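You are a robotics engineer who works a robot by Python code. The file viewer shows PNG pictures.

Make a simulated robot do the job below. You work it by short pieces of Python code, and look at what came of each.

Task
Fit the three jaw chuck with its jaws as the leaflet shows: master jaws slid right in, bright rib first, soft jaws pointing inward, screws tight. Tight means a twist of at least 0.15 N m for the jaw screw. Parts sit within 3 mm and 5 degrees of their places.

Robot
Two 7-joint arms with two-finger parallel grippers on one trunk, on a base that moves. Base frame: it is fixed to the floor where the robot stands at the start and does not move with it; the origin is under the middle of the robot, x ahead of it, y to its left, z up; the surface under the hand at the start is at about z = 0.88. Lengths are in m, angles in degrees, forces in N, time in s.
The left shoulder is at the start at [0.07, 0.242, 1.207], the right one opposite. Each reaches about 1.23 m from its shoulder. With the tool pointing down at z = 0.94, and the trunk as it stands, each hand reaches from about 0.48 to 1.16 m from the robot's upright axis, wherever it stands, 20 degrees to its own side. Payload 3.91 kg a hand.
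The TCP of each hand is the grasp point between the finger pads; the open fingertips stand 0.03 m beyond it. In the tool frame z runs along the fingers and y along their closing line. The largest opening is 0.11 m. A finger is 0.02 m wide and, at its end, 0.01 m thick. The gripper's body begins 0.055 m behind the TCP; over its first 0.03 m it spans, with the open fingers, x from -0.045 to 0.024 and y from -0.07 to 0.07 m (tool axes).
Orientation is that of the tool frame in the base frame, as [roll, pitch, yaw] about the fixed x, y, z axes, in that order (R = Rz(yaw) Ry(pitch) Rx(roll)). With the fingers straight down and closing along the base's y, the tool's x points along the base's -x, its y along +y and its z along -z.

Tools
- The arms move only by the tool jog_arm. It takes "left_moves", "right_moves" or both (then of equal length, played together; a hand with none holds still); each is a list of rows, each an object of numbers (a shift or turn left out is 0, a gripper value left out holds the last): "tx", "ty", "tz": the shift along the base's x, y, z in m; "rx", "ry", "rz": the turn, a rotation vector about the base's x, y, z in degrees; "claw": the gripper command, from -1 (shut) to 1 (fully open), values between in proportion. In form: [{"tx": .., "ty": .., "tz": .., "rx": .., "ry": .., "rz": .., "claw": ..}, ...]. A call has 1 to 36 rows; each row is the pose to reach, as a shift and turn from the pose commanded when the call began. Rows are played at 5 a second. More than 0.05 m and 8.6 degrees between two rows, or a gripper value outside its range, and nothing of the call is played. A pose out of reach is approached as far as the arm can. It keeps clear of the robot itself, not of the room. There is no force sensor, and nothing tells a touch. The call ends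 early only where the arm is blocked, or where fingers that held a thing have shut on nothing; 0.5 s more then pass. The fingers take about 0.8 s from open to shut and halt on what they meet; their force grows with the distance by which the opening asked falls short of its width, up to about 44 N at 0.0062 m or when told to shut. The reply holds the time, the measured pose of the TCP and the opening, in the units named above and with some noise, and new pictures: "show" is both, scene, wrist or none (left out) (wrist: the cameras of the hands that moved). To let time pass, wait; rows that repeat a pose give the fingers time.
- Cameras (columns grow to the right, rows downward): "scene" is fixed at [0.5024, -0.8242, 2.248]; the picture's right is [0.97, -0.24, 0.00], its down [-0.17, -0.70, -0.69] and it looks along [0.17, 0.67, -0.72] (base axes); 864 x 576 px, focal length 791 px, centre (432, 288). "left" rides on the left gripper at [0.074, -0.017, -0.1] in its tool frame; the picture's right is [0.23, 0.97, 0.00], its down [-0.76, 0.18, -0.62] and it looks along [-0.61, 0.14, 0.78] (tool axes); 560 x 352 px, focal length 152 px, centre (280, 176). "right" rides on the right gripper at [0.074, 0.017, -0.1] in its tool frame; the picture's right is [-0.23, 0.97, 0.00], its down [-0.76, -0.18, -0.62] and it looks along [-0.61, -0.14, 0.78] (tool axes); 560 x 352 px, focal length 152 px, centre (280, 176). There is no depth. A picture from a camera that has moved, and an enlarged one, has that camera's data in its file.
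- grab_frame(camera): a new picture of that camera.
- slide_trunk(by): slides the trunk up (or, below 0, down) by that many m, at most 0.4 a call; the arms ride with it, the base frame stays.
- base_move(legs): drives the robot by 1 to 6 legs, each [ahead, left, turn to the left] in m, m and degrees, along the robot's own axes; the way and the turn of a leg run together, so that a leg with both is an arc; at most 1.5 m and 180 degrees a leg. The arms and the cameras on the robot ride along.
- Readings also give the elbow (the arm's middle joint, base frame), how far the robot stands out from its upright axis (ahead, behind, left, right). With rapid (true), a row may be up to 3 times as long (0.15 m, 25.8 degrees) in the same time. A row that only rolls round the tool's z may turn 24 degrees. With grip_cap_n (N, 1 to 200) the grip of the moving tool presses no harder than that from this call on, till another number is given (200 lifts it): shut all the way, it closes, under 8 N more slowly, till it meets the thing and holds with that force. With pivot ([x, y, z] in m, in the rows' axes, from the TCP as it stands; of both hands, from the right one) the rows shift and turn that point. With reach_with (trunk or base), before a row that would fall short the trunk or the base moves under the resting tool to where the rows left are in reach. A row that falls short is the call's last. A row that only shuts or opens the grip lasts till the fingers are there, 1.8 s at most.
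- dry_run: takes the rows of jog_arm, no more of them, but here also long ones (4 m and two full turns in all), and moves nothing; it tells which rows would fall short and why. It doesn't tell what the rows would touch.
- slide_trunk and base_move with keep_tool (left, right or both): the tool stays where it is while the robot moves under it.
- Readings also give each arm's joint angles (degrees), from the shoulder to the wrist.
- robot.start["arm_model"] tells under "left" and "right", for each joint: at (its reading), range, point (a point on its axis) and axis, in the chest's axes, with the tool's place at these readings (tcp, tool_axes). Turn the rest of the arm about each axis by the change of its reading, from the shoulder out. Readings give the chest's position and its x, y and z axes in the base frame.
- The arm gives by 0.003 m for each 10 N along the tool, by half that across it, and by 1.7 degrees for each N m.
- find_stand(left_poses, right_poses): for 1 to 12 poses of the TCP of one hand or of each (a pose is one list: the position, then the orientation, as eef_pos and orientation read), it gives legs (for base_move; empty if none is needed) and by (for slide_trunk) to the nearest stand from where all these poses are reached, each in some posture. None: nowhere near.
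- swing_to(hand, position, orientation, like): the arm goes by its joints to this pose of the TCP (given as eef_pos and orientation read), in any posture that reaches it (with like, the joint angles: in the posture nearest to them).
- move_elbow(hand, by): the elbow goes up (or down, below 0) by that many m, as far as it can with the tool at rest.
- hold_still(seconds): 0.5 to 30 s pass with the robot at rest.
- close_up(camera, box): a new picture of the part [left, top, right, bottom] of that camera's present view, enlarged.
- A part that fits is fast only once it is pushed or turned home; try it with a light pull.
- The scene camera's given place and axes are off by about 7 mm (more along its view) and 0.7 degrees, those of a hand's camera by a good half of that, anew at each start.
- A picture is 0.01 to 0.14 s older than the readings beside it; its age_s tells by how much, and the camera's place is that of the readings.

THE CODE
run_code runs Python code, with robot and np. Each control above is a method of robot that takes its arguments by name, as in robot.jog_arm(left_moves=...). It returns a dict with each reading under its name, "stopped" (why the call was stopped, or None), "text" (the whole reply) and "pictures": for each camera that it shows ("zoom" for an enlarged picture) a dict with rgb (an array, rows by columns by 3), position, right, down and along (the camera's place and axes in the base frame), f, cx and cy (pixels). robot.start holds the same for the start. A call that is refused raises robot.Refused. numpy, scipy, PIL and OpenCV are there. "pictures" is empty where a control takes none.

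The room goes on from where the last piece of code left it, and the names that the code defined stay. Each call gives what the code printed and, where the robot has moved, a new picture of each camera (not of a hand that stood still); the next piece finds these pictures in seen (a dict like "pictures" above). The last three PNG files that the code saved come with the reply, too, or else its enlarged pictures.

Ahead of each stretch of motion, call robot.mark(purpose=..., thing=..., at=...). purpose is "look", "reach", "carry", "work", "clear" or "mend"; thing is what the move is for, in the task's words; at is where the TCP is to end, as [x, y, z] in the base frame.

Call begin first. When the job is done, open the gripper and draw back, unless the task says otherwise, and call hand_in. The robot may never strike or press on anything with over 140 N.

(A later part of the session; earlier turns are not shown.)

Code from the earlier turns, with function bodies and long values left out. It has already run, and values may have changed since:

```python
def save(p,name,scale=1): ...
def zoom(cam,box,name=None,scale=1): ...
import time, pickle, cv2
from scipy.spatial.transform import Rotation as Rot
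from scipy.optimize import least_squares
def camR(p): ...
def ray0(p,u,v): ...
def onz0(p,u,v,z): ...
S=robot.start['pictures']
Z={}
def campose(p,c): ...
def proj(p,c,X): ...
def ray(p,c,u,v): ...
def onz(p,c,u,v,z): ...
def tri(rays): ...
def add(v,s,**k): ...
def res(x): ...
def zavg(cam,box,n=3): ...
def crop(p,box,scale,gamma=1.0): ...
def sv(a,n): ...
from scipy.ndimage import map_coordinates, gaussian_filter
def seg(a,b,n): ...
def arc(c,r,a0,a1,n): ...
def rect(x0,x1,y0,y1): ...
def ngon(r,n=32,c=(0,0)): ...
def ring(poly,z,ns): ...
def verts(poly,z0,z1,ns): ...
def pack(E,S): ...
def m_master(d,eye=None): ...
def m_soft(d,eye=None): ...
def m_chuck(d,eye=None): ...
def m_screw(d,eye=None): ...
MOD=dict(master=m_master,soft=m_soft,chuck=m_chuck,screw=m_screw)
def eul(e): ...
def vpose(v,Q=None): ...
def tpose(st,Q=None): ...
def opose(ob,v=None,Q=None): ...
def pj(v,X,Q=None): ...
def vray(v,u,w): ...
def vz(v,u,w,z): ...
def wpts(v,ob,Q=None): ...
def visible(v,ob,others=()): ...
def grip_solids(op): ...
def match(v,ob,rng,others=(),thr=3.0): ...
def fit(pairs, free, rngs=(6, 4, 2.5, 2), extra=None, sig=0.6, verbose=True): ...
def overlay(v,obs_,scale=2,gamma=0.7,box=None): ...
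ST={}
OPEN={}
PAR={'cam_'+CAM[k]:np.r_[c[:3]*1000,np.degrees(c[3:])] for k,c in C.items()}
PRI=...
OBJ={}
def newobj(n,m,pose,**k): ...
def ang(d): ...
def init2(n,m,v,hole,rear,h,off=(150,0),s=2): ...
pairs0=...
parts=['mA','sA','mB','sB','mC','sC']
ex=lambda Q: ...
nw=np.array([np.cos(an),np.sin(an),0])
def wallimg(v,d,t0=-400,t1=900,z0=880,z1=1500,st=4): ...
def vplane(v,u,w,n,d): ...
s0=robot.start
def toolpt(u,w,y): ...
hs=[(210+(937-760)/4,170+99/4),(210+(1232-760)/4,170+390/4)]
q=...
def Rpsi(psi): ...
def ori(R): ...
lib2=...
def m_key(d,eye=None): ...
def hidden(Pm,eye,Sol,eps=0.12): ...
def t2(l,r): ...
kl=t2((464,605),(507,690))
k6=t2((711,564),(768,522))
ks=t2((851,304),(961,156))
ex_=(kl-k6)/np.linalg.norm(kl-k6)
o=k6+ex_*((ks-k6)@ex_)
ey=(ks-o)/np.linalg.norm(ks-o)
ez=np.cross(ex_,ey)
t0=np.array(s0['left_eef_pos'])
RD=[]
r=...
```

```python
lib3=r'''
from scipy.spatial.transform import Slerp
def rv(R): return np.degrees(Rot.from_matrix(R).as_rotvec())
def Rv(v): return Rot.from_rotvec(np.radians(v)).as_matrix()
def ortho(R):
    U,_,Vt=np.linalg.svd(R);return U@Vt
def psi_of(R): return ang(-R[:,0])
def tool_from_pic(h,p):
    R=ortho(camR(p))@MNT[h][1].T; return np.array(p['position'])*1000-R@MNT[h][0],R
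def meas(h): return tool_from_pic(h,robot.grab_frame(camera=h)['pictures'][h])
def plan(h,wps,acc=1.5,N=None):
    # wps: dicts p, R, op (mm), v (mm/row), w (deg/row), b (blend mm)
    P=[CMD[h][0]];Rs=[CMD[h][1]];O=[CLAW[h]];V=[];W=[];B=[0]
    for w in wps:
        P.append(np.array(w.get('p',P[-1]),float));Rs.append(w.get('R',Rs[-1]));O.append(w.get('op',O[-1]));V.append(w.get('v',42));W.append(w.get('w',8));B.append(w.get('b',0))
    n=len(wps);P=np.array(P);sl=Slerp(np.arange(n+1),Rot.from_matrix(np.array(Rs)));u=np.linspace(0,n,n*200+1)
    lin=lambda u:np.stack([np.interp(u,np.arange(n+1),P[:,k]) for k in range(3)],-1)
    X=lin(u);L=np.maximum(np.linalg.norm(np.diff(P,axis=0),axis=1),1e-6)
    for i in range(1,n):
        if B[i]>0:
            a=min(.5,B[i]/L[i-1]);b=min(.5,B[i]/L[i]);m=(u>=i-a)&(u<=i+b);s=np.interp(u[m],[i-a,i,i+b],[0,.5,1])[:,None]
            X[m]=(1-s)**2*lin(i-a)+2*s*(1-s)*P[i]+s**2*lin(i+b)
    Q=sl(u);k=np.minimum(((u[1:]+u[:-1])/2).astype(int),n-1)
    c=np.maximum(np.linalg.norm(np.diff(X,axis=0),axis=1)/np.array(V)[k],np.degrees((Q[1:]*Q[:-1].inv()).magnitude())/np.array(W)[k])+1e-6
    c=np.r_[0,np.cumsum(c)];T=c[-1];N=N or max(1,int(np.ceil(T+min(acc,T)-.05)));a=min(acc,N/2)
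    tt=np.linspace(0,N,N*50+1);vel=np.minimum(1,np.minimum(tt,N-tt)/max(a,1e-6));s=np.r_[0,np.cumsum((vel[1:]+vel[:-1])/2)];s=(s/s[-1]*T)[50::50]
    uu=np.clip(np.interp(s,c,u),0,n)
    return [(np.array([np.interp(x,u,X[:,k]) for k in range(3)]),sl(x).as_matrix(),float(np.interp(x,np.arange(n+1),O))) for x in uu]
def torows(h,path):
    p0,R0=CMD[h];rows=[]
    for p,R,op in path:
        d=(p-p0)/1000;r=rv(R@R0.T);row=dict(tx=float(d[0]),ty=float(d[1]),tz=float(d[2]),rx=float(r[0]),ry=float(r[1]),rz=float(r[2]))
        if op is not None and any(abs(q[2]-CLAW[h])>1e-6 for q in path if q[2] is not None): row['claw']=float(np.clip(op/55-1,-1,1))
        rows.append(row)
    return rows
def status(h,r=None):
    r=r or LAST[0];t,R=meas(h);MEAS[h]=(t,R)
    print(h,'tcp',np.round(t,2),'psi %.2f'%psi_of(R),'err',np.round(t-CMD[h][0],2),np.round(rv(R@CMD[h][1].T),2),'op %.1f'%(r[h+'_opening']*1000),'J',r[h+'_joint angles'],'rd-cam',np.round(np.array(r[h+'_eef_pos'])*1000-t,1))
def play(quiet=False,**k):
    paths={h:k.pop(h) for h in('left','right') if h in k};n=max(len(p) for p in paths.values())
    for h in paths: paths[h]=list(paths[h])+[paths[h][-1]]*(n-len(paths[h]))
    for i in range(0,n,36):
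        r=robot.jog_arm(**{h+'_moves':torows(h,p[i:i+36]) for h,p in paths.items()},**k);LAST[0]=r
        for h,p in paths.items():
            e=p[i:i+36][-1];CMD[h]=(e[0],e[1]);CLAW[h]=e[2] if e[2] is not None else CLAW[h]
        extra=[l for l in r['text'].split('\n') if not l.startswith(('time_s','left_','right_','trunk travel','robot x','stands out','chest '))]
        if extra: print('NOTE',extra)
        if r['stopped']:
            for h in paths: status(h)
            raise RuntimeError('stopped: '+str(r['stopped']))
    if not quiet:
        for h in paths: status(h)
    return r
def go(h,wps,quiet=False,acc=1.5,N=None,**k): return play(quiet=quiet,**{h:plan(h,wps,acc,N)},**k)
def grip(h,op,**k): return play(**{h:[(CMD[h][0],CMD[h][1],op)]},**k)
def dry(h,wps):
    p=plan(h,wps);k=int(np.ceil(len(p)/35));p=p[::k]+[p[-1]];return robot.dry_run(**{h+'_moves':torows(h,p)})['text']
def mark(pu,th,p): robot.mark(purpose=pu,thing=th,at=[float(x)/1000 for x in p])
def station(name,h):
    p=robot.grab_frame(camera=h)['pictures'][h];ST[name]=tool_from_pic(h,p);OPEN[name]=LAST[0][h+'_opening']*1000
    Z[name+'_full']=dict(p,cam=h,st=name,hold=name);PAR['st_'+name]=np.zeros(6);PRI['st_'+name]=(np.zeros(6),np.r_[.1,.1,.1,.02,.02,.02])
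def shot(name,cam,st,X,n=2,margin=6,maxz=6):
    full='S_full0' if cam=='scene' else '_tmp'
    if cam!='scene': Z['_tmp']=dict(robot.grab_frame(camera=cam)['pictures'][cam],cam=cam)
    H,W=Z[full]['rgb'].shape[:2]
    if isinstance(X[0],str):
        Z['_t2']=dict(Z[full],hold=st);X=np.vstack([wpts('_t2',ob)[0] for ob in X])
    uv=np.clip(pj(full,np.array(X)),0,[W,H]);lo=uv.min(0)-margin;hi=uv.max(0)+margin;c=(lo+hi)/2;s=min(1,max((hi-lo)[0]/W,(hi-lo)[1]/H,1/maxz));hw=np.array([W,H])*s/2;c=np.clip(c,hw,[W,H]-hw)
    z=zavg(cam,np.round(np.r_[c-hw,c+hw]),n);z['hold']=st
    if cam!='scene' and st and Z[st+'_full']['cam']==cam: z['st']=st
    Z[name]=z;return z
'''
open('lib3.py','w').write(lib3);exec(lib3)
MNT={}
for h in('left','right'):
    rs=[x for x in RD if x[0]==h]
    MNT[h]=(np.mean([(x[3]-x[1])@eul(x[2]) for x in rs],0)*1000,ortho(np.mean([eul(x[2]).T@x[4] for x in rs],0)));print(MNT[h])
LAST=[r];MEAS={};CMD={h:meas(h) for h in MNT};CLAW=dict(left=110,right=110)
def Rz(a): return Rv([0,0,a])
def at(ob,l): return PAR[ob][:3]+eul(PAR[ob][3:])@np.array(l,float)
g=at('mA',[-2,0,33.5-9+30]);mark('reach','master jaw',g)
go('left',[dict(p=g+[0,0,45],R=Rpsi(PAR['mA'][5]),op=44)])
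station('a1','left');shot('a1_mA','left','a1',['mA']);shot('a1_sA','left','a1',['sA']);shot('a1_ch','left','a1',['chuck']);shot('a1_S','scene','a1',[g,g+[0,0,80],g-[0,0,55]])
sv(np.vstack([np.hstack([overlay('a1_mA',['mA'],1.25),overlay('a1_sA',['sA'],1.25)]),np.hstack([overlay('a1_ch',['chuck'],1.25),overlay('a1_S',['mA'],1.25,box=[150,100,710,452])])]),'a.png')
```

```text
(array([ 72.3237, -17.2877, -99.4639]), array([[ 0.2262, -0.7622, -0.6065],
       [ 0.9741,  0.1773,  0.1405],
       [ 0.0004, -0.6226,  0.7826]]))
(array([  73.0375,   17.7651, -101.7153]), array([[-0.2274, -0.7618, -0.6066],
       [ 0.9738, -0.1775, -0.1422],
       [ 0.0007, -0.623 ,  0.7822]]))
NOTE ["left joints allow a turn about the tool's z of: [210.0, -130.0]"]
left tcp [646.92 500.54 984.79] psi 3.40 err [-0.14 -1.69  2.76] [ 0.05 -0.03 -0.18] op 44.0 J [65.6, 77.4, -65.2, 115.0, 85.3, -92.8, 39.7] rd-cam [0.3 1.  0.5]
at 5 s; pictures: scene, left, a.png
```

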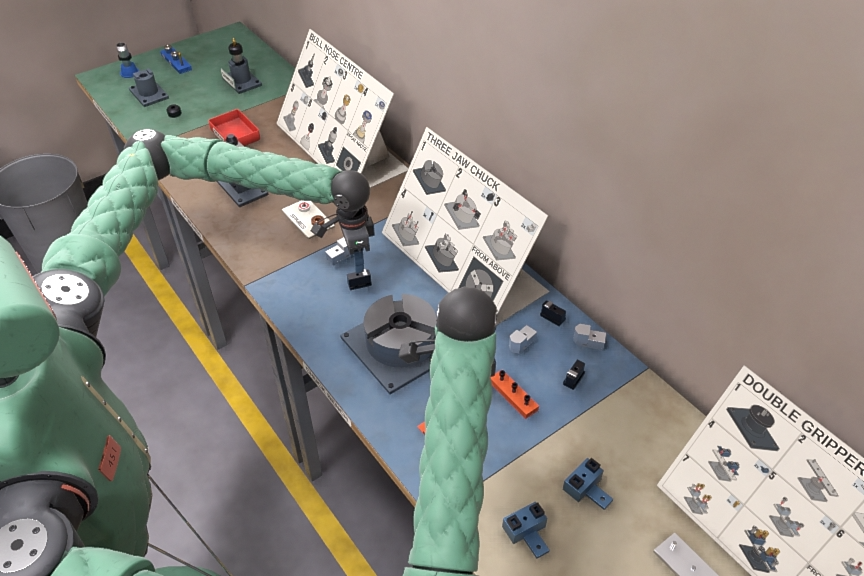

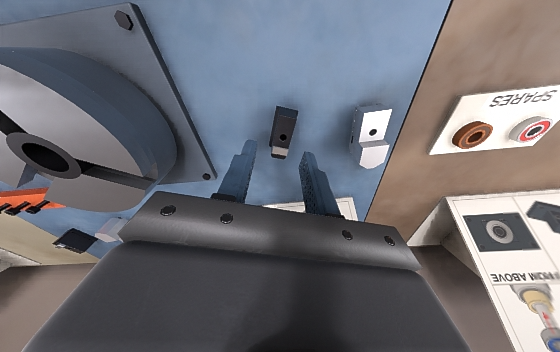

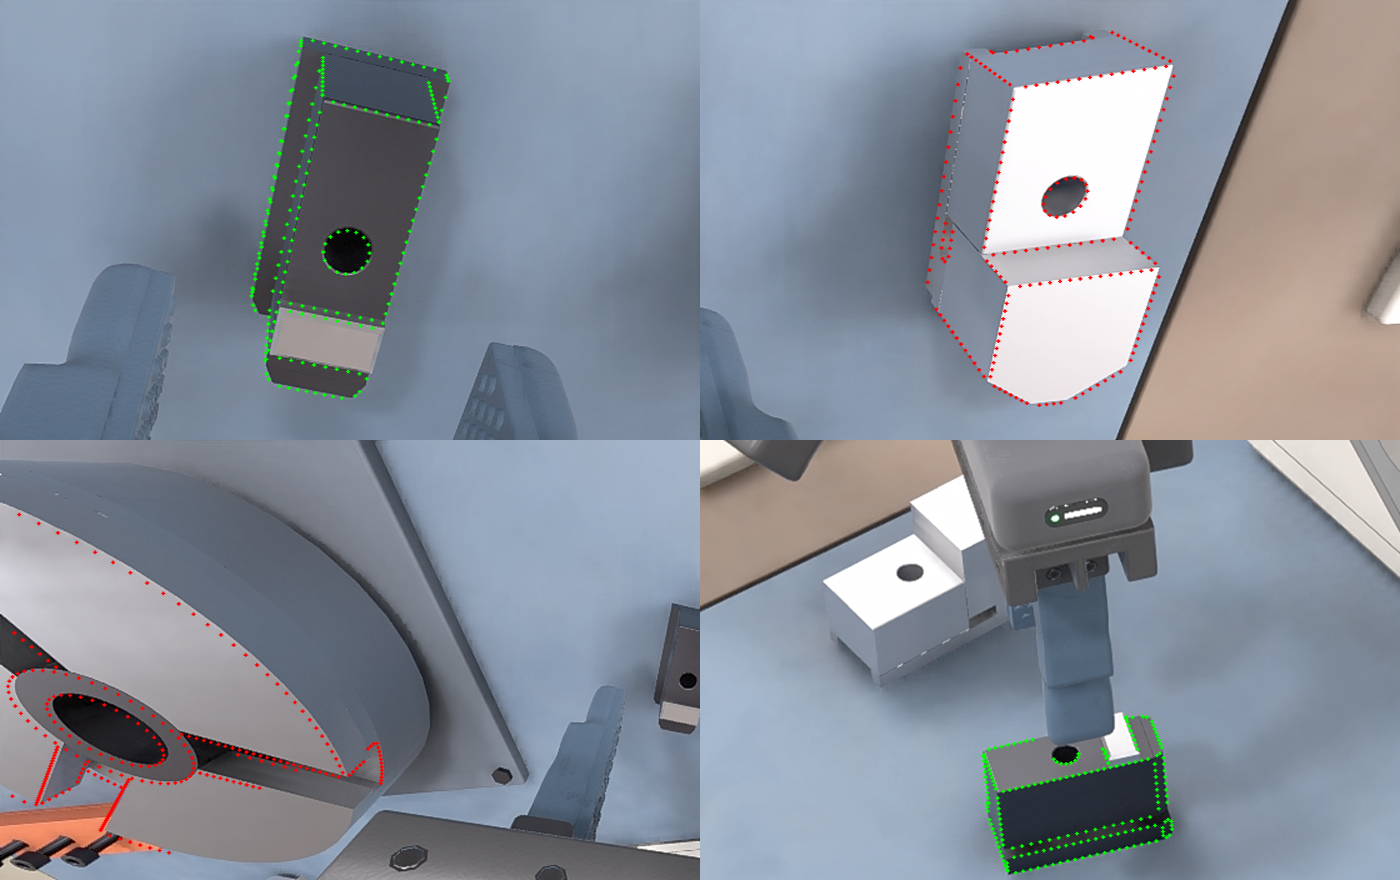

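```python
ST['L0']=tool_from_pic('left',S['left']);ST['R0']=tool_from_pic('right',S['right'])
for v in Z:
    if v[:2]=='L_':Z[v]['st']='L0'
    if v[:2]=='R_':Z[v]['st']='R0'
for s_ in('L0','R0','a1'): PAR['st_'+s_]=np.zeros(6);PRI['st_'+s_]=(np.zeros(6),np.r_[.7,.7,.7,.1,.1,.1])
PRI['d_chuck'][0][0]=79.9;PRI['d_chuck'][1][0]=0.1
pairs1={**pairs0,'a1_mA':['mA'],'a1_sA':['sA'],'a1_ch':['chuck'],'S_scr':['w0','w1','w2'],'L_scr':['w0','w1','w2'],'R_scr':['w0','w1','sB','mB']}
fr={**{k:[0,1,2,5] for k in parts+['chuck']},**{'w%d'%k:[0,1,2] for k in range(3)},'table':[0],'cam_scene':range(6),'cam_left':range(6),'cam_right':range(6),'d_master':range(12),'d_soft':range(13),'d_chuck':[0,1,2,3,4,5,6,8],'st_L0':range(6),'st_a1':range(6)}
M=fit(pairs1,fr,rngs=(5,3,2,2),extra=ex,verbose=2)
def toolX(st,L): t,R=tpose(st);return t+np.array(L,float)@R.T
def fing_overlay(v,st,scale=2,box=None):
    a=overlay(v,[],scale,0.7,box);h=OPEN[st]/2;o=np.array(box[:2]) if box else 0
    for s in(-1,1):
        for hh in(h,h+10):
            uv=(pj(v,toolX(st,[[10,s*hh,-20],[10,s*hh,30],[-10,s*hh,30],[-10,s*hh,-20]]))-o)*scale-.5
            cv2.polylines(a,[(uv*16).astype(np.int32)],False,(255,0,0) if hh==h else (255,255,0),1,cv2.LINE_AA,4)
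    return a
shot('a1_f','left','a1',toolX('a1',[[10,-32,30],[10,32,30],[-10,0,0]]))
sv(fing_overlay('a1_f','a1',2.5),'a.png');sv(fing_overlay('a1_S','a1',4,[330,180,530,400]),'b.png')
OPEN['L0']=109.8;sv(fing_overlay('L_fing0','L0',2.5),'c.png')
```

```text
S_A/mA n209 0.14; S_A/sA n209 0.13; L_A/mA n220 0.20; L_A/sA n198 0.16; S_B/mB n192 0.28; S_B/mC n235 0.20; S_B/sB n195 0.13; S_B/sC n198 0.12; S_ch/chuck n390 0.10; L_ch/chuck n410 0.08; R_ch/chuck n319 0.16; a1_mA/mA n211 0.33; a1_sA/sA n205 0.18; a1_ch/chuck n242 0.11; S_scr/w0 n42 0.13; S_scr/w1 n42 0.14; S_scr/w2 n42 0.13; L_scr/w0 n43 0.06; L_scr/w1 n46 0.06; L_scr/w2 n46 0.08; R_scr/w0 n44 0.07; R_scr/w1 n37 0.09; R_scr/sB n170 0.13; R_scr/mB n129 0.20
mA [648.84 503.67 881.72   0.     0.     3.65] sd [2.08 1.74 1.89 0.15]
sA [614.96 607.07 881.7    0.     0.    24.67] sd [2.24 1.77 1.89 0.16]
mB [1068.63  284.34  881.7     0.      0.    126.53] sd [1.89 1.98 1.89 0.19]
sB [ 978.67  232.14  881.71    0.      0.   -147.35] sd [1.84 1.87 1.89 0.16]
mC [1051.92  108.5   881.71    0.      0.   -137.78] sd [1.82 1.95 1.89 0.16]
sC [1127.92  191.06  881.71    0.      0.    151.86] sd [1.85 2.06 1.89 0.18]
chuck [707.99 292.23 965.31   0.     0.    82.54] sd [1.86 1.71 1.88 0.15]
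w0 [893.54 131.62 923.46   0.     0.     0.  ] sd [1.79 1.79 1.89]
w1 [908.81  94.78 923.45   0.     0.     0.  ] sd [1.79 1.8  1.89]
w2 [924.11  57.92 923.45   0.     0.     0.  ] sd [1.79 1.82 1.89]
table [881.71] sd [1.89]
cam_scene [  3.4    2.21 -16.3    0.3   -0.11   0.18] sd [3.   1.84 2.43 0.03 0.1  0.11]
cam_left [-0.26 -0.23 -1.37 -0.3  -0.16  0.12] sd [1.76 1.86 2.11 0.07 0.11 0.13]
cam_right [ 1.56 -1.23 -1.19 -0.02  0.12  0.06] sd [1.74 1.73 1.98 0.02 0.1  0.12]
d_master [24.79 30.01  9.91 33.53 14.    7.27  3.3   1.92 12.06 22.01  4.06  4.18] sd [0.05 0.06 0.02 0.06 0.02 0.11 0.09 0.06 0.05 0.06 0.07 0.03]
d_soft [24.83 11.45 36.02 44.06 14.98  3.96 26.55 40.88  5.   10.22  4.37 22.27  9.74] sd [0.05 0.05 0.07 0.07 0.02 0.08 0.07 0.08 0.09 0.11 0.03 0.12 0.13]
d_chuck [79.8  24.93 15.79 10.28 21.97 14.32 14.02 73.    0.2 ] sd [0.08 0.03 0.03 0.02 0.08 0.15 0.07 0.03]
st_L0 [ 0.01  0.12 -0.26  0.02 -0.05 -0.03] sd [0.5  0.51 0.51 0.07 0.07 0.07]
st_a1 [-0.03 -0.14  0.29 -0.02  0.01  0.01] sd [0.5  0.5  0.51 0.07 0.07 0.07]
at 5 s; pictures: a.png, b.png, c.png
```

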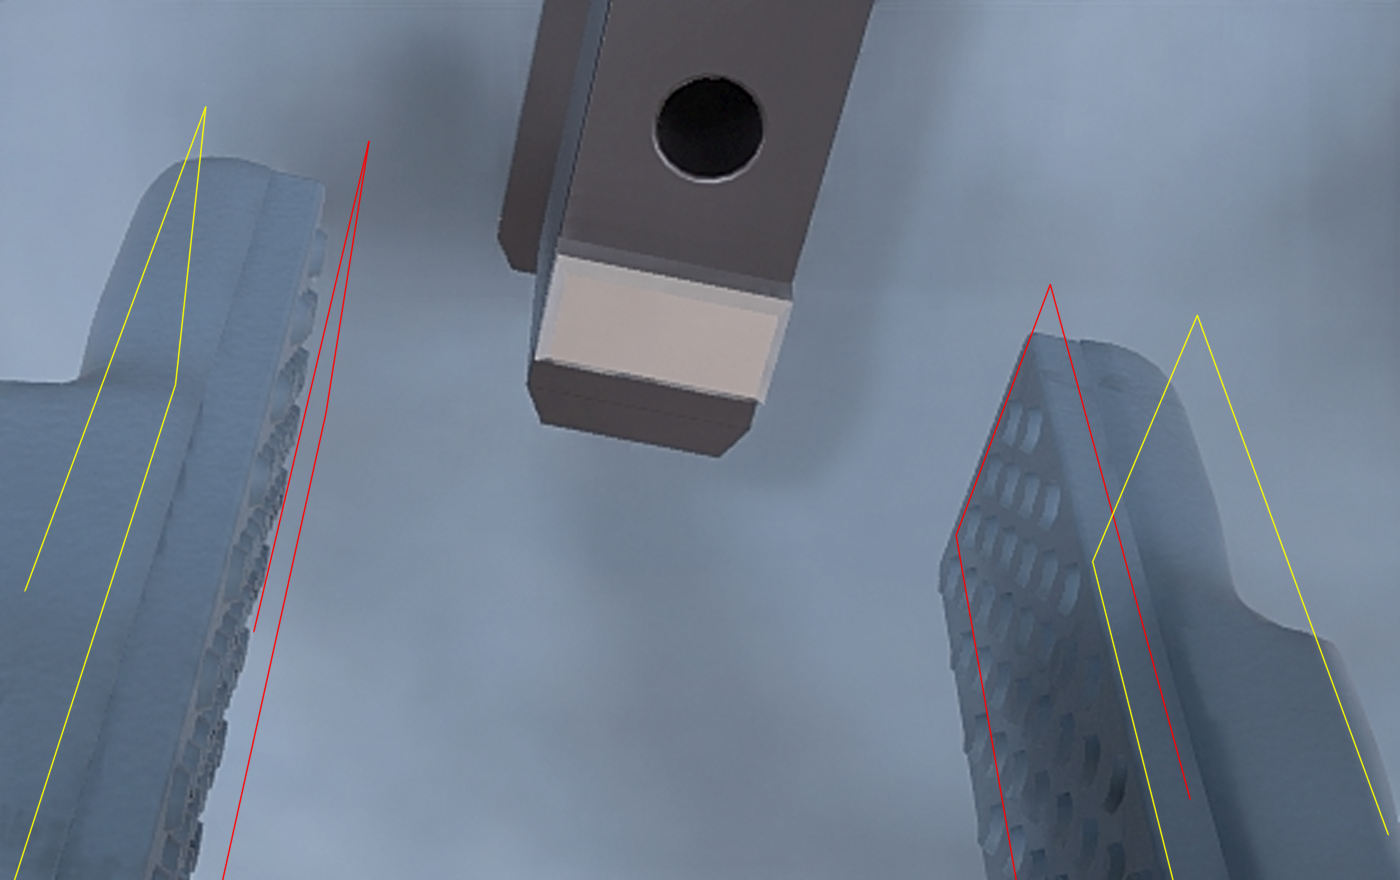

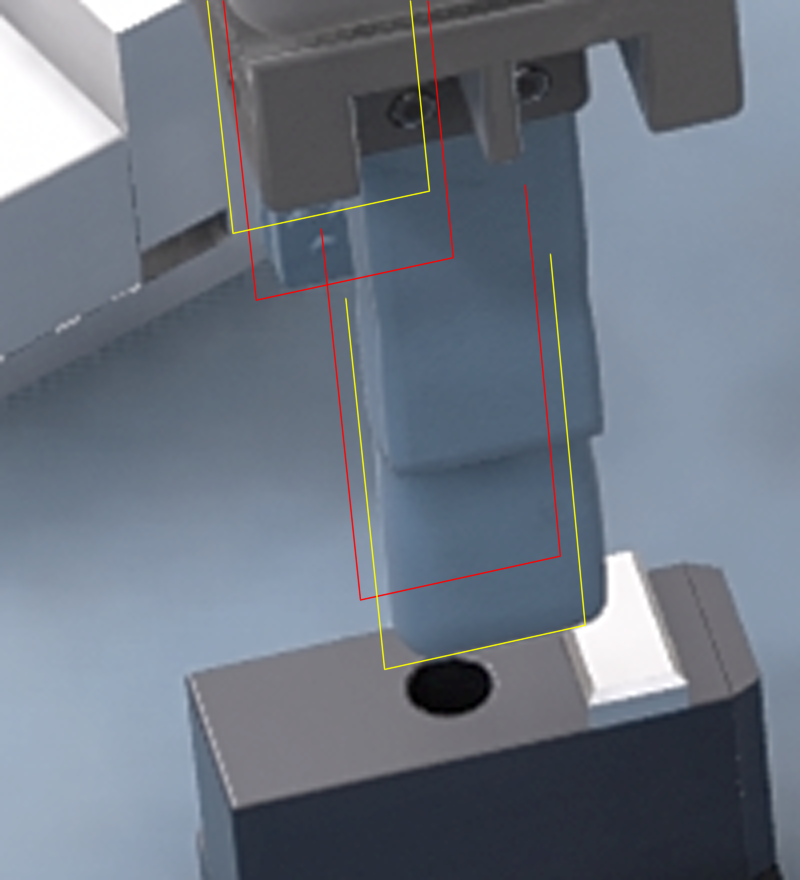

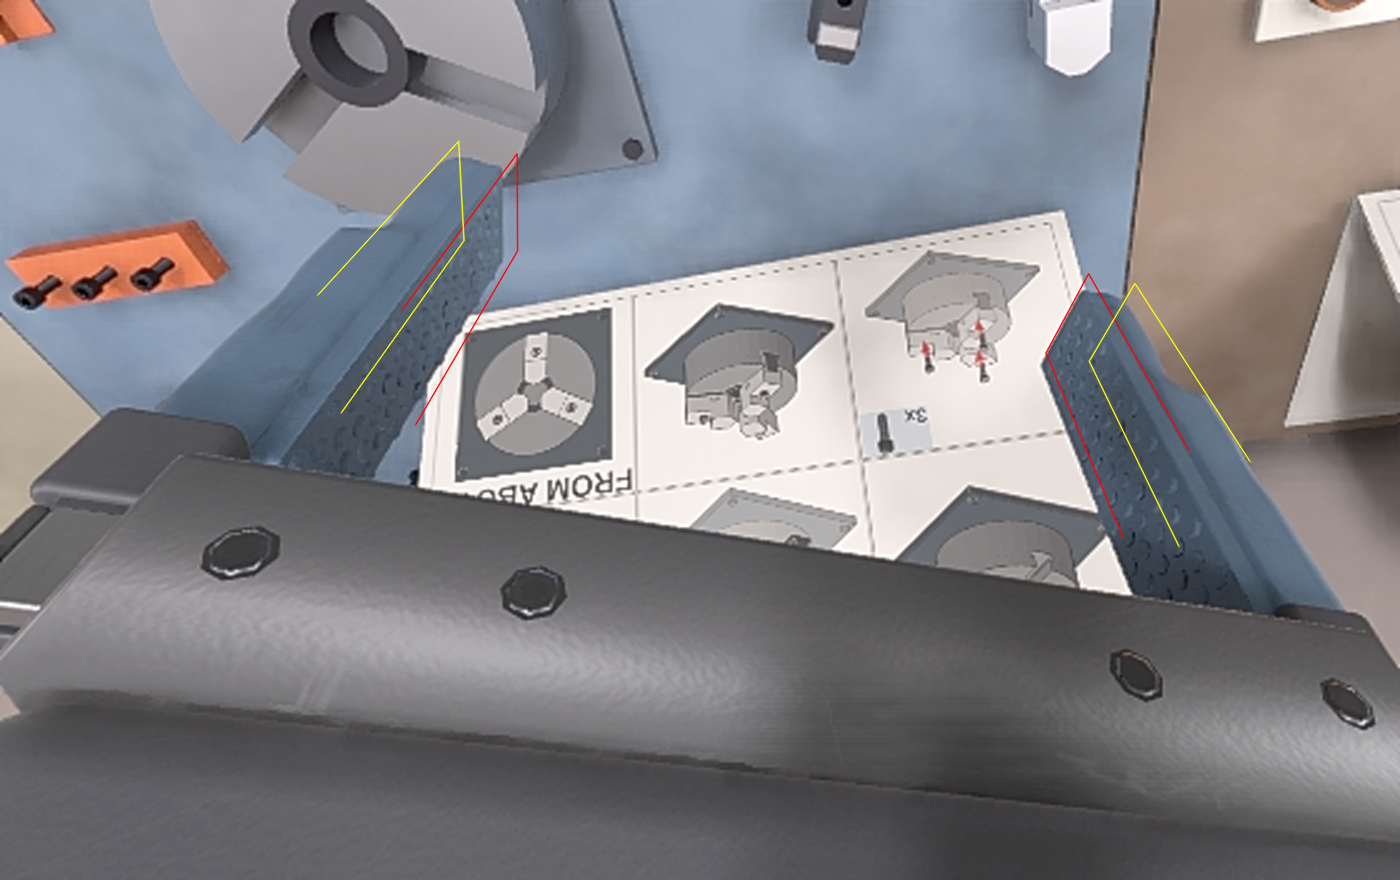

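```python
fo=[('a1_f','a1',-1,1,323,184),('a1_f','a1',1,1,1032,334),('a1_f','a1',1,-1,941,566),('L_fing0','L0',-1,1,502,168),('L_fing0','L0',1,1,1083,292),('L_fing0','L0',1,-1,1043,362),('L_fing0','L0',-1,-1,503,260)]
def rf(x):
    r=[]
    for v,st,s,sx,u,w in fo: r+=list(pj(v,toolX(st,[[x[0]+sx*x[4],x[1]+s*(OPEN[st]/2+x[3]),30+x[2]]]))[0]-[u/2.5,w/2.5])
    return np.array(r)
s=least_squares(rf,[0,0,0,0,9.]);print(s.x,s.fun)
```

```text
[-2.0062 -1.4796 -1.9612  0.7813  9.4281] [ 0.0345  0.6773 -0.4577 -0.7401  0.839   0.1112 -0.4206  0.3654 -0.2544 -1.1104 -0.2185  0.4668 -0.1641  0.05  ]
at 5 s; pictures: none, as the robot has not moved
```

```python
Rm=MNT['left'][1];K=MNT['left'][0]+Rm@PAR['cam_left'][:3]+[2,1.5,1.6];print('K',K)
MNT['left']=(np.array([74,-17,-100.]),Rm);MNT['right']=(np.array([74,17,-100.]),MNT['right'][1])
c_old=PAR['cam_left'][:3].copy();PAR['cam_left'][:3]=Rm.T@(K-MNT['left'][0]);PRI['cam_left'][0][:3]=PAR['cam_left'][:3];PRI['cam_left'][1][:3]=0.4
dW=Z['a1_mA']['R0']@(PAR['cam_left'][:3]-c_old);print('world shift',dW)
for k in parts+['chuck','w0','w1','w2','key']:PAR[k][:3]+=dW
PAR['table']+=dW[2];PAR['cam_scene'][:3]+=Z['S_A']['R0'].T@dW;PAR['cam_right'][:3]+=Z['R_ch']['R0'].T@dW
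ST['L0']=tool_from_pic('left',S['left']);ST['R0']=tool_from_pic('right',S['right']);ST['a1']=tool_from_pic('left',Z['a1_full'])
def rebase(h): CMD[h]=meas(h)
rebase('left');print(CMD['left'][0],PAR['mA'])
g=at('mA',[-2,0,33.5-9+30])-PAR['st_a1'][:3];mark('reach','master jaw',g)
go('left',[dict(p=g,R=Rpsi(PAR['mA'][5]),op=34,v=20)])
grip('left',0)
station('a2','left');shot('a2_mA','left','a2',['mA']);shot('a2_sA','left','a2',['sA'])
def to_hand(ob,new,st):
    t,R=tpose(st);newobj(new,OBJ[ob]['m'],[*((PAR[ob][:3]-t)@R),*ori(R.T@eul(PAR[ob][3:]))],hand=True)
to_hand('mA','hA','a2');print(PAR['hA'])
fit({'a2_mA':['hA']},{'hA':range(6)},rngs=(6,4,2,2))
sv(overlay('a2_mA',['hA'],2.5),'a.png')
```

```text
K [ 75.2696 -16.2777 -98.7965]
world shift [-0.394   1.1929 -2.1352]
[648.6119 500.3555 984.2574] [648.449  504.8654 879.5858   0.       0.       3.6499]
NOTE ["left joints allow a turn about the tool's z of: [210.0, -130.0]"]
left tcp [644.8  505.36 932.31] psi 3.89 err [-1.68  0.47 -1.48] [0.1  0.1  0.24] op 35.4 J [61.8, 77.5, -66.7, 114.3, 82.6, -88.3, 39.6] rd-cam [ 1.2 -1.   0.6]
NOTE ["left joints allow a turn about the tool's z of: [210.0, -130.0]"]
left tcp [644.51 505.66 932.43] psi 3.90 err [-1.97  0.78 -1.37] [0.04 0.15 0.25] op 19.5 J [61.8, 77.5, -66.6, 114.3, 82.6, -88.3, 39.5] rd-cam [ 1.3 -0.9  0.6]
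[  -4.0056   -1.1026   52.8304  179.9527    0.1453 -179.7514]
n 70 med px 0.19
hA [  -4.35    0.63   51.42  182.53    3.25 -180.49] sd [0.11 0.08 0.19 0.12 0.11 0.17]
at 7 s; pictures: scene, left, a.png
```

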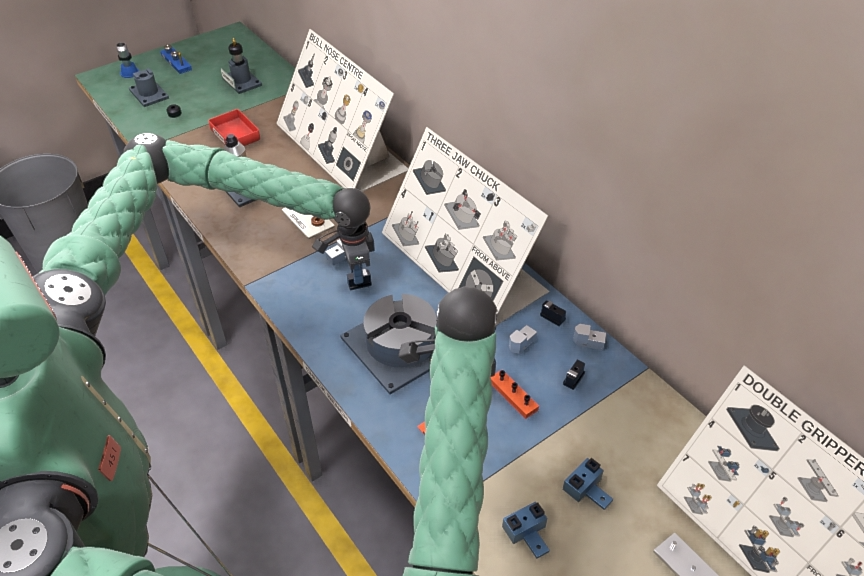

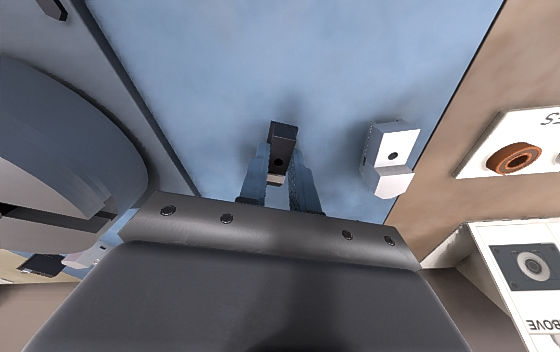

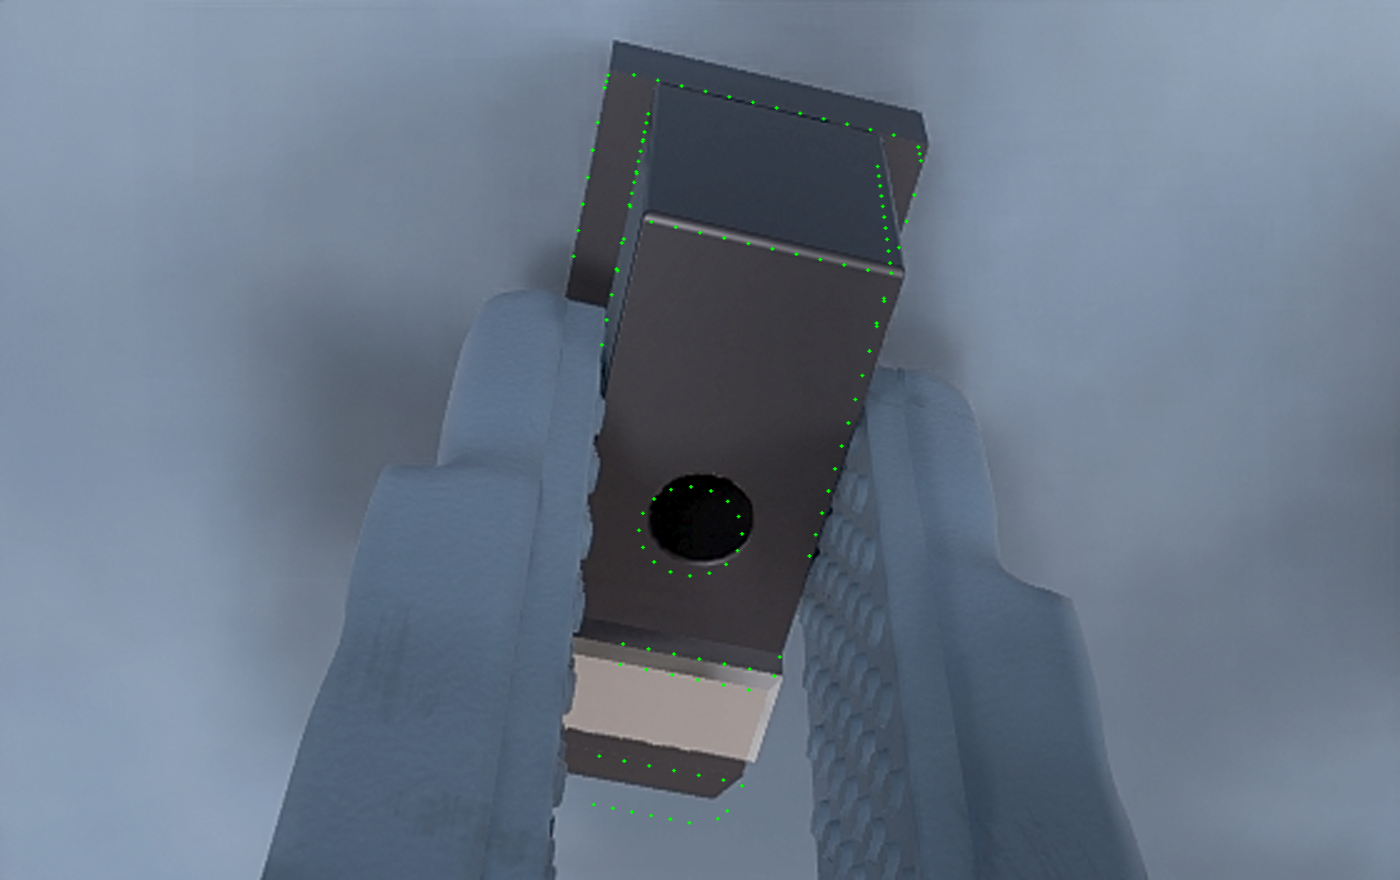

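```python
lib4=r'''
def coarse2d(v,ob,others=(),rng=30):
    X,T,uv,vis=visible(v,ob,others);p=Z[v]
    if 'gx' not in p:
        g=(p['rgb']/255.).astype(np.float32)**0.75*255
        p['gx']=np.stack([gaussian_filter(g[...,c],1.2,order=(0,1)) for c in range(3)],-1);p['gy']=np.stack([gaussian_filter(g[...,c],1.2,order=(1,0)) for c in range(3)],-1)
    tg=(pj(v,X+T*.2)-uv)[vis];tg/=np.linalg.norm(tg,axis=1)[:,None]+1e-9;n=np.c_[-tg[:,1],tg[:,0]];u=uv[vis].astype(int);H,W=p['rgb'].shape[:2]
    s=np.arange(-rng,rng+1);U=np.clip(u[None,None,:,0]+s[None,:,None],0,W-1);V=np.clip(u[None,None,:,1]+s[:,None,None],0,H-1)
    g=np.abs(p['gx'][V,U]*n[:,0,None]+p['gy'][V,U]*n[:,1,None]).mean(-1);sc=np.minimum(g,8).mean(-1);j,i=np.unravel_index(sc.argmax(),sc.shape)
    c=X[vis].mean(0);o,d=vray(v,*(pj(v,c)[0]+[s[i],s[j]]));return o+d*np.linalg.norm(c-o)-c
def coarse_obj(v,ob,others=(),rng=30,flat=False):
    d=coarse2d(v,ob,others,rng)
    if flat:
        r=opose(ob,v)[0]-vpose(v)[0];d=d-r*d[2]/r[2]
    PAR[ob][:3]+= d@tpose(Z[v]['hold'])[1] if OBJ[ob].get('hand') else d
    return d
def coarse_st(v,ob,others=(),rng=30):
    d=coarse2d(v,ob,others,rng);PAR['st_'+Z[v]['st']][:3]-=d;return d
def station(name,h):
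    p=robot.grab_frame(camera=h)['pictures'][h];ST[name]=tool_from_pic(h,p);OPEN[name]=LAST[0][h+'_opening']*1000
    Z[name+'_full']=dict(p,cam=h,st=name,hold=name);PAR['st_'+name]=np.zeros(6);PRI['st_'+name]=(np.zeros(6),np.r_[1,1,1,.15,.15,.15])
    LOG[name]=dict(cmd=CMD[h],rd=(np.array(LAST[0][h+'_eef_pos'])*1000,eul(LAST[0][h+'_orientation'])),r={k:v for k,v in LAST[0].items() if k!='pictures'})
def report(st):
    t,R=tpose(st);l=LOG[st]
    print(st,'vis',np.round(t,2),'| cmd-vis',np.round(l['cmd'][0]-t,2),np.round(rv(l['cmd'][1]@R.T),2),'| rd-vis',np.round(l['rd'][0]-t,2),np.round(rv(l['rd'][1]@R.T),2),'| cam-vis',np.round(-PAR['st_'+st],2))
'''
open('lib4.py','w').write(lib4);exec(lib4);LOG={}
station('a2','left');shot('a2_ch','left','a2',['chuck']);shot('a2_S','scene','a2',['mA','sA'])
print(coarse_st('a2_sA','sA'))
fit({'a2_sA':['sA'],'a2_ch':['chuck']},{'st_a2':range(6)},verbose=2);report('a2')
to_hand('mA','hA','a2');print(PAR['hA'],coarse_obj('a2_mA','hA'))
fit({'a2_mA':['hA']},{'hA':range(6)},rngs=(6,4,2,2))
sv(overlay('a2_mA',['hA'],2.5),'a.png');sv(np.hstack([overlay('a2_sA',['sA'],1.25),overlay('a2_ch',['chuck'],1.25)]),'b.png');sv(overlay('a2_S',['hA'],1.5),'c.png')
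```

```text
[-2.0753  0.7412 -0.0684]
a2_sA/sA n204 0.17; a2_ch/chuck n38 0.10
st_a2 [ 1.77 -1.17  0.56 -0.12  0.01 -0.04] sd [0.09 0.06 0.04 0.02 0.05 0.05]
a2 vis [646.29 504.49 932.99] | cmd-vis [0.2  0.39 0.81] [ 0.08 -0.16 -0.21] | rd-vis [-0.49  0.31  0.01] [ 0.06  0.04 -0.06] | cam-vis [-1.77  1.17 -0.56  0.12 -0.01  0.04]
[  -2.2066    0.0458   53.4946 -179.9331    0.1648 -179.7866] [-0.1139 -0.2533 -0.0961]
n 128 med px 0.17
hA [  -1.84    0.26   52.88 -179.31   -0.2  -179.94] sd [0.06 0.04 0.09 0.08 0.08 0.1 ]
at 7 s; pictures: a.png, b.png, c.png
```

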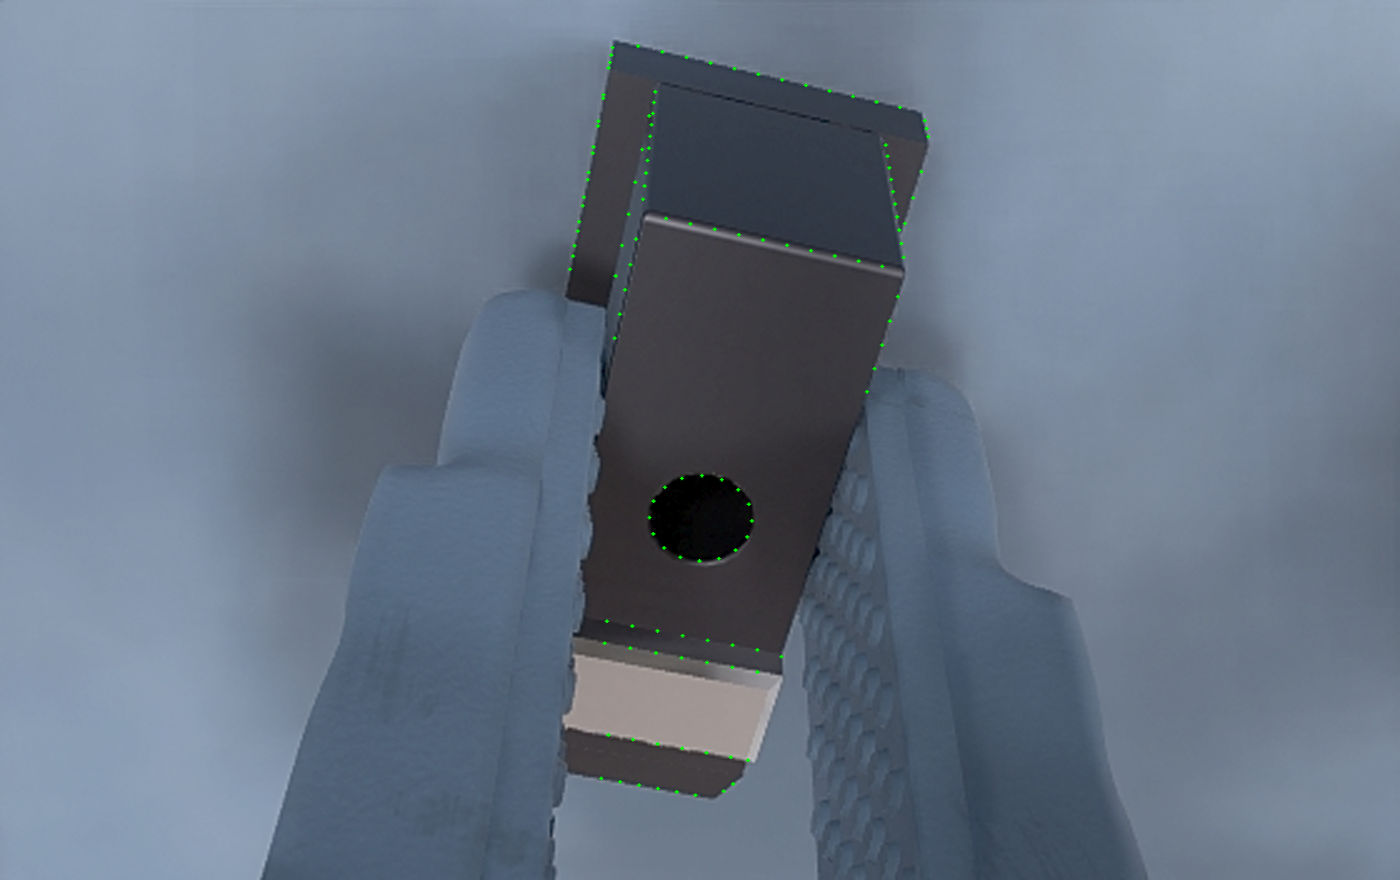

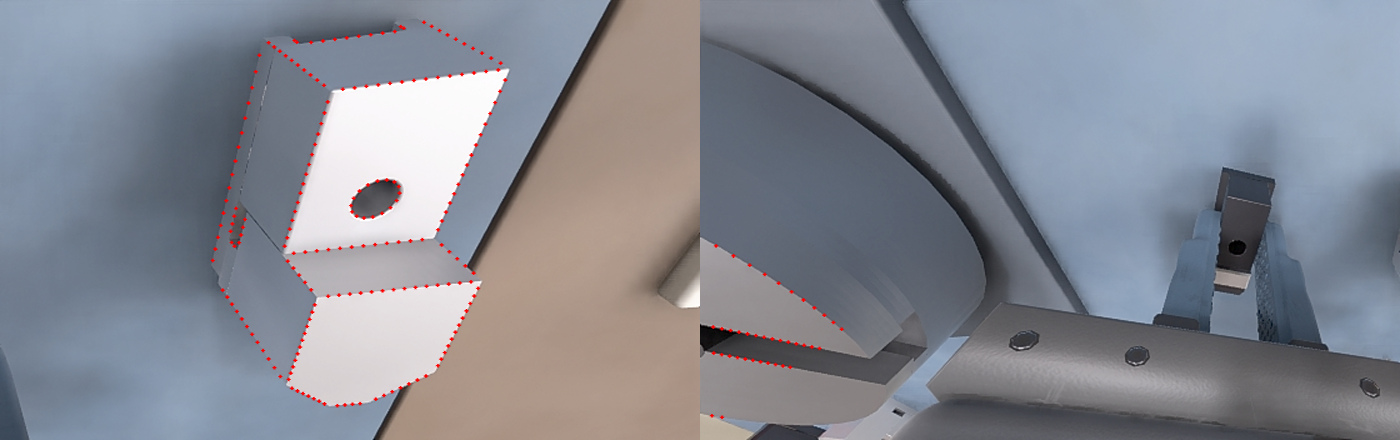

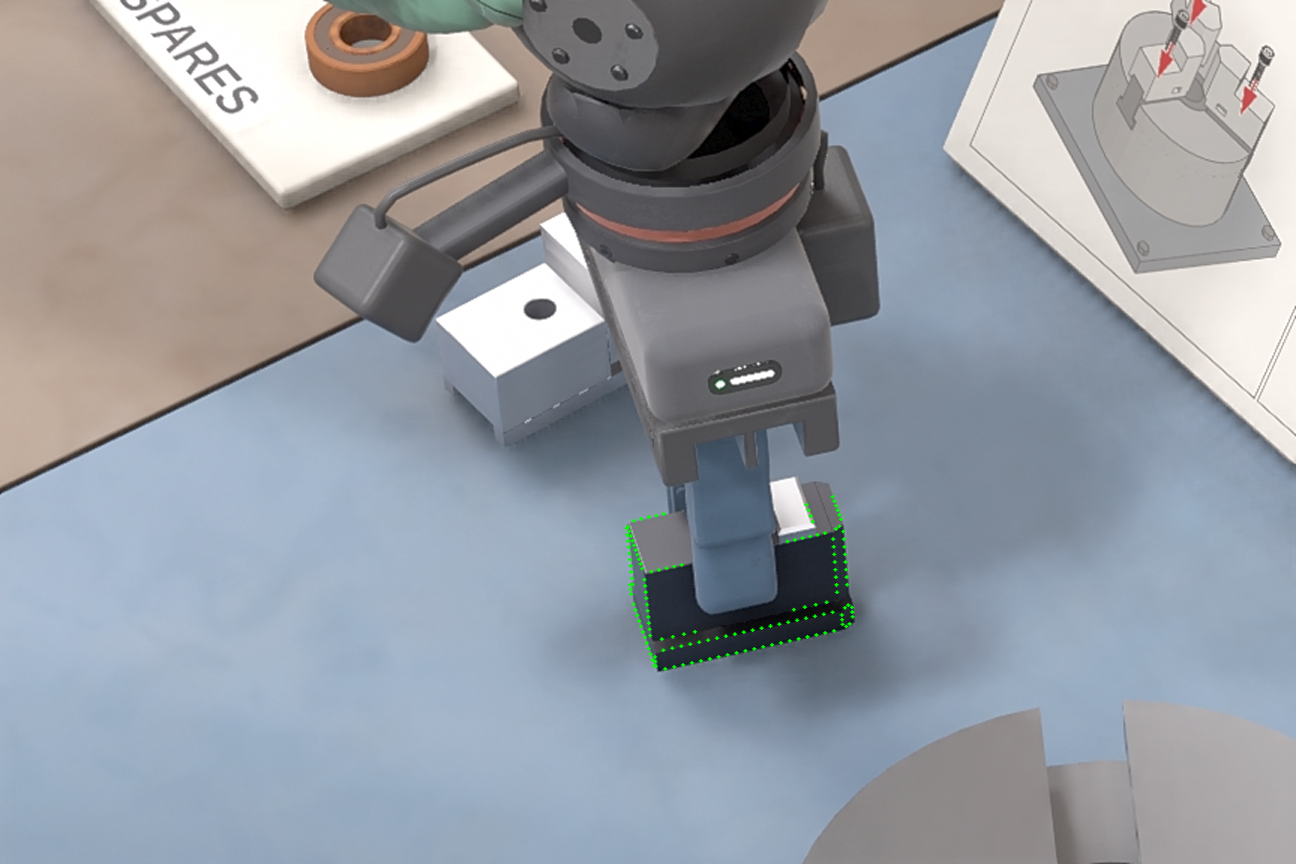

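```python
lib5=r'''
def station(name,h):
    p=robot.grab_frame(camera=h)['pictures'][h];ST[name]=t,R=tool_from_pic(h,p);OPEN[name]=LAST[0][h+'_opening']*1000
    Z[name+'_full']=dict(p,cam=h,st=name,hold=name)
    LOG[name]=l=dict(h=h,cmd=CMD[h],rd=(np.array(LAST[0][h+'_eef_pos'])*1000,eul(LAST[0][h+'_orientation'])),r={k:v for k,v in LAST[0].items() if k!='pictures'})
    PAR['st_'+name]=np.r_[CMD[h][0]-t,rv(CMD[h][1]@R.T)]
    PRI['st_'+name]=(np.r_[l['rd'][0]-t,rv(l['rd'][1]@R.T)]/2,np.r_[.7,.7,.7,.1,.1,.1])
def adopt(st): CMD[LOG[st]['h']]=tpose(st)
def slotpose(k,r,z):
    c=PAR['chuck'];Rc=eul(c[3:])@Rz(120*k);return c[:3]+Rc@[r,0,z],Rc@Rz(180)
def tool_for(ob,pose):
    R=pose[1]@eul(PAR[ob][3:]).T;return dict(p=pose[0]-R@PAR[ob][:3],R=R)
def rel(ob,st,k):
    t,R=opose(ob,st);o,Rs=slotpose(k,0,0);d=(t-o)@Rs
    print(ob,'slot',k,'r %.2f lat %.2f z %.2f'%(-d[0],d[1],d[2]),'rot',np.round(rv(Rs.T@R),2))
def grip_solids(op):
    h=op/2+0.9
    return [(rect(-9.6,9.6,h,h+9),-60,29),(rect(-9.6,9.6,-h-9,-h),-60,29),(rect(-11,11,h,h+14),-60,7),(rect(-11,11,-h-14,-h),-60,7),(rect(-23,23,-52,52),-200,-51),(rect(-47,0,-18,18),-200,-58),(rect(-12,12,h,h+16),-60,-42),(rect(-12,12,-h-16,-h),-60,-42)]
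'''
open('lib5.py','w').write(lib5);exec(lib5)
l=LOG['a2'];l['h']='left';PRI['st_a2']=(np.r_[l['rd'][0]-ST['a2'][0],rv(l['rd'][1]@ST['a2'][1].T)]/2,np.r_[.7,.7,.7,.1,.1,.1])
adopt('a2');PAR['hA'][:]=[-2.1,0.1,53.3,180,0,180]
T1=tool_for('hA',slotpose(0,116,-21.6));T0=tool_for('hA',slotpose(0,140,-19));p0,R0=CMD['left'];print(T1)
wps=[dict(p=p0+[0,0,35],R=Rz(-6)@R0,b=18,v=18),dict(T0,b=20,v=25),dict(T1,v=12)]
print(dry('left',wps))
mark('carry','master jaw',tool_for('hA',slotpose(0,55,-21.6))['p'])
go('left',wps)
station('a3','left');shot('a3_h','left','a3',['hA']);shot('a3_ch','left','a3',[slotpose(0,r,0)[0]+slotpose(0,r,0)[1]@[0,y,0] for r,y in((80,0),(40,70),(40,-70))]);shot('a3_S','scene','a3',['hA','chuck'],3)
sv(np.hstack([overlay('a3_h',['hA','chuck'],1.25),overlay('a3_ch',['hA','chuck'],1.25)]),'a.png');sv(overlay('a3_S',['hA','chuck'],1.5),'b.png')
```

```text
{'p': array([722.8268, 410.541 , 994.8796]), 'R': array([[ 0.1298,  0.9915,  0.    ],
       [ 0.9915, -0.1298, -0.    ],
       [ 0.    ,  0.    , -1.    ]])}
every row is in reach
NOTE ["left joints allow a turn about the tool's z of: [110.0, -230.0]"]
left tcp [719.77 413.15 995.36] psi -97.34 err [-3.05  2.61  0.48] [-0.34 -0.1   0.11] op 19.8 J [70.2, 65.1, -66.9, 109.7, 83.6, -96.9, -54.9] rd-cam [ 1.   0.5 -0.6]
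at 11 s; pictures: scene, left, a.png, b.png
```

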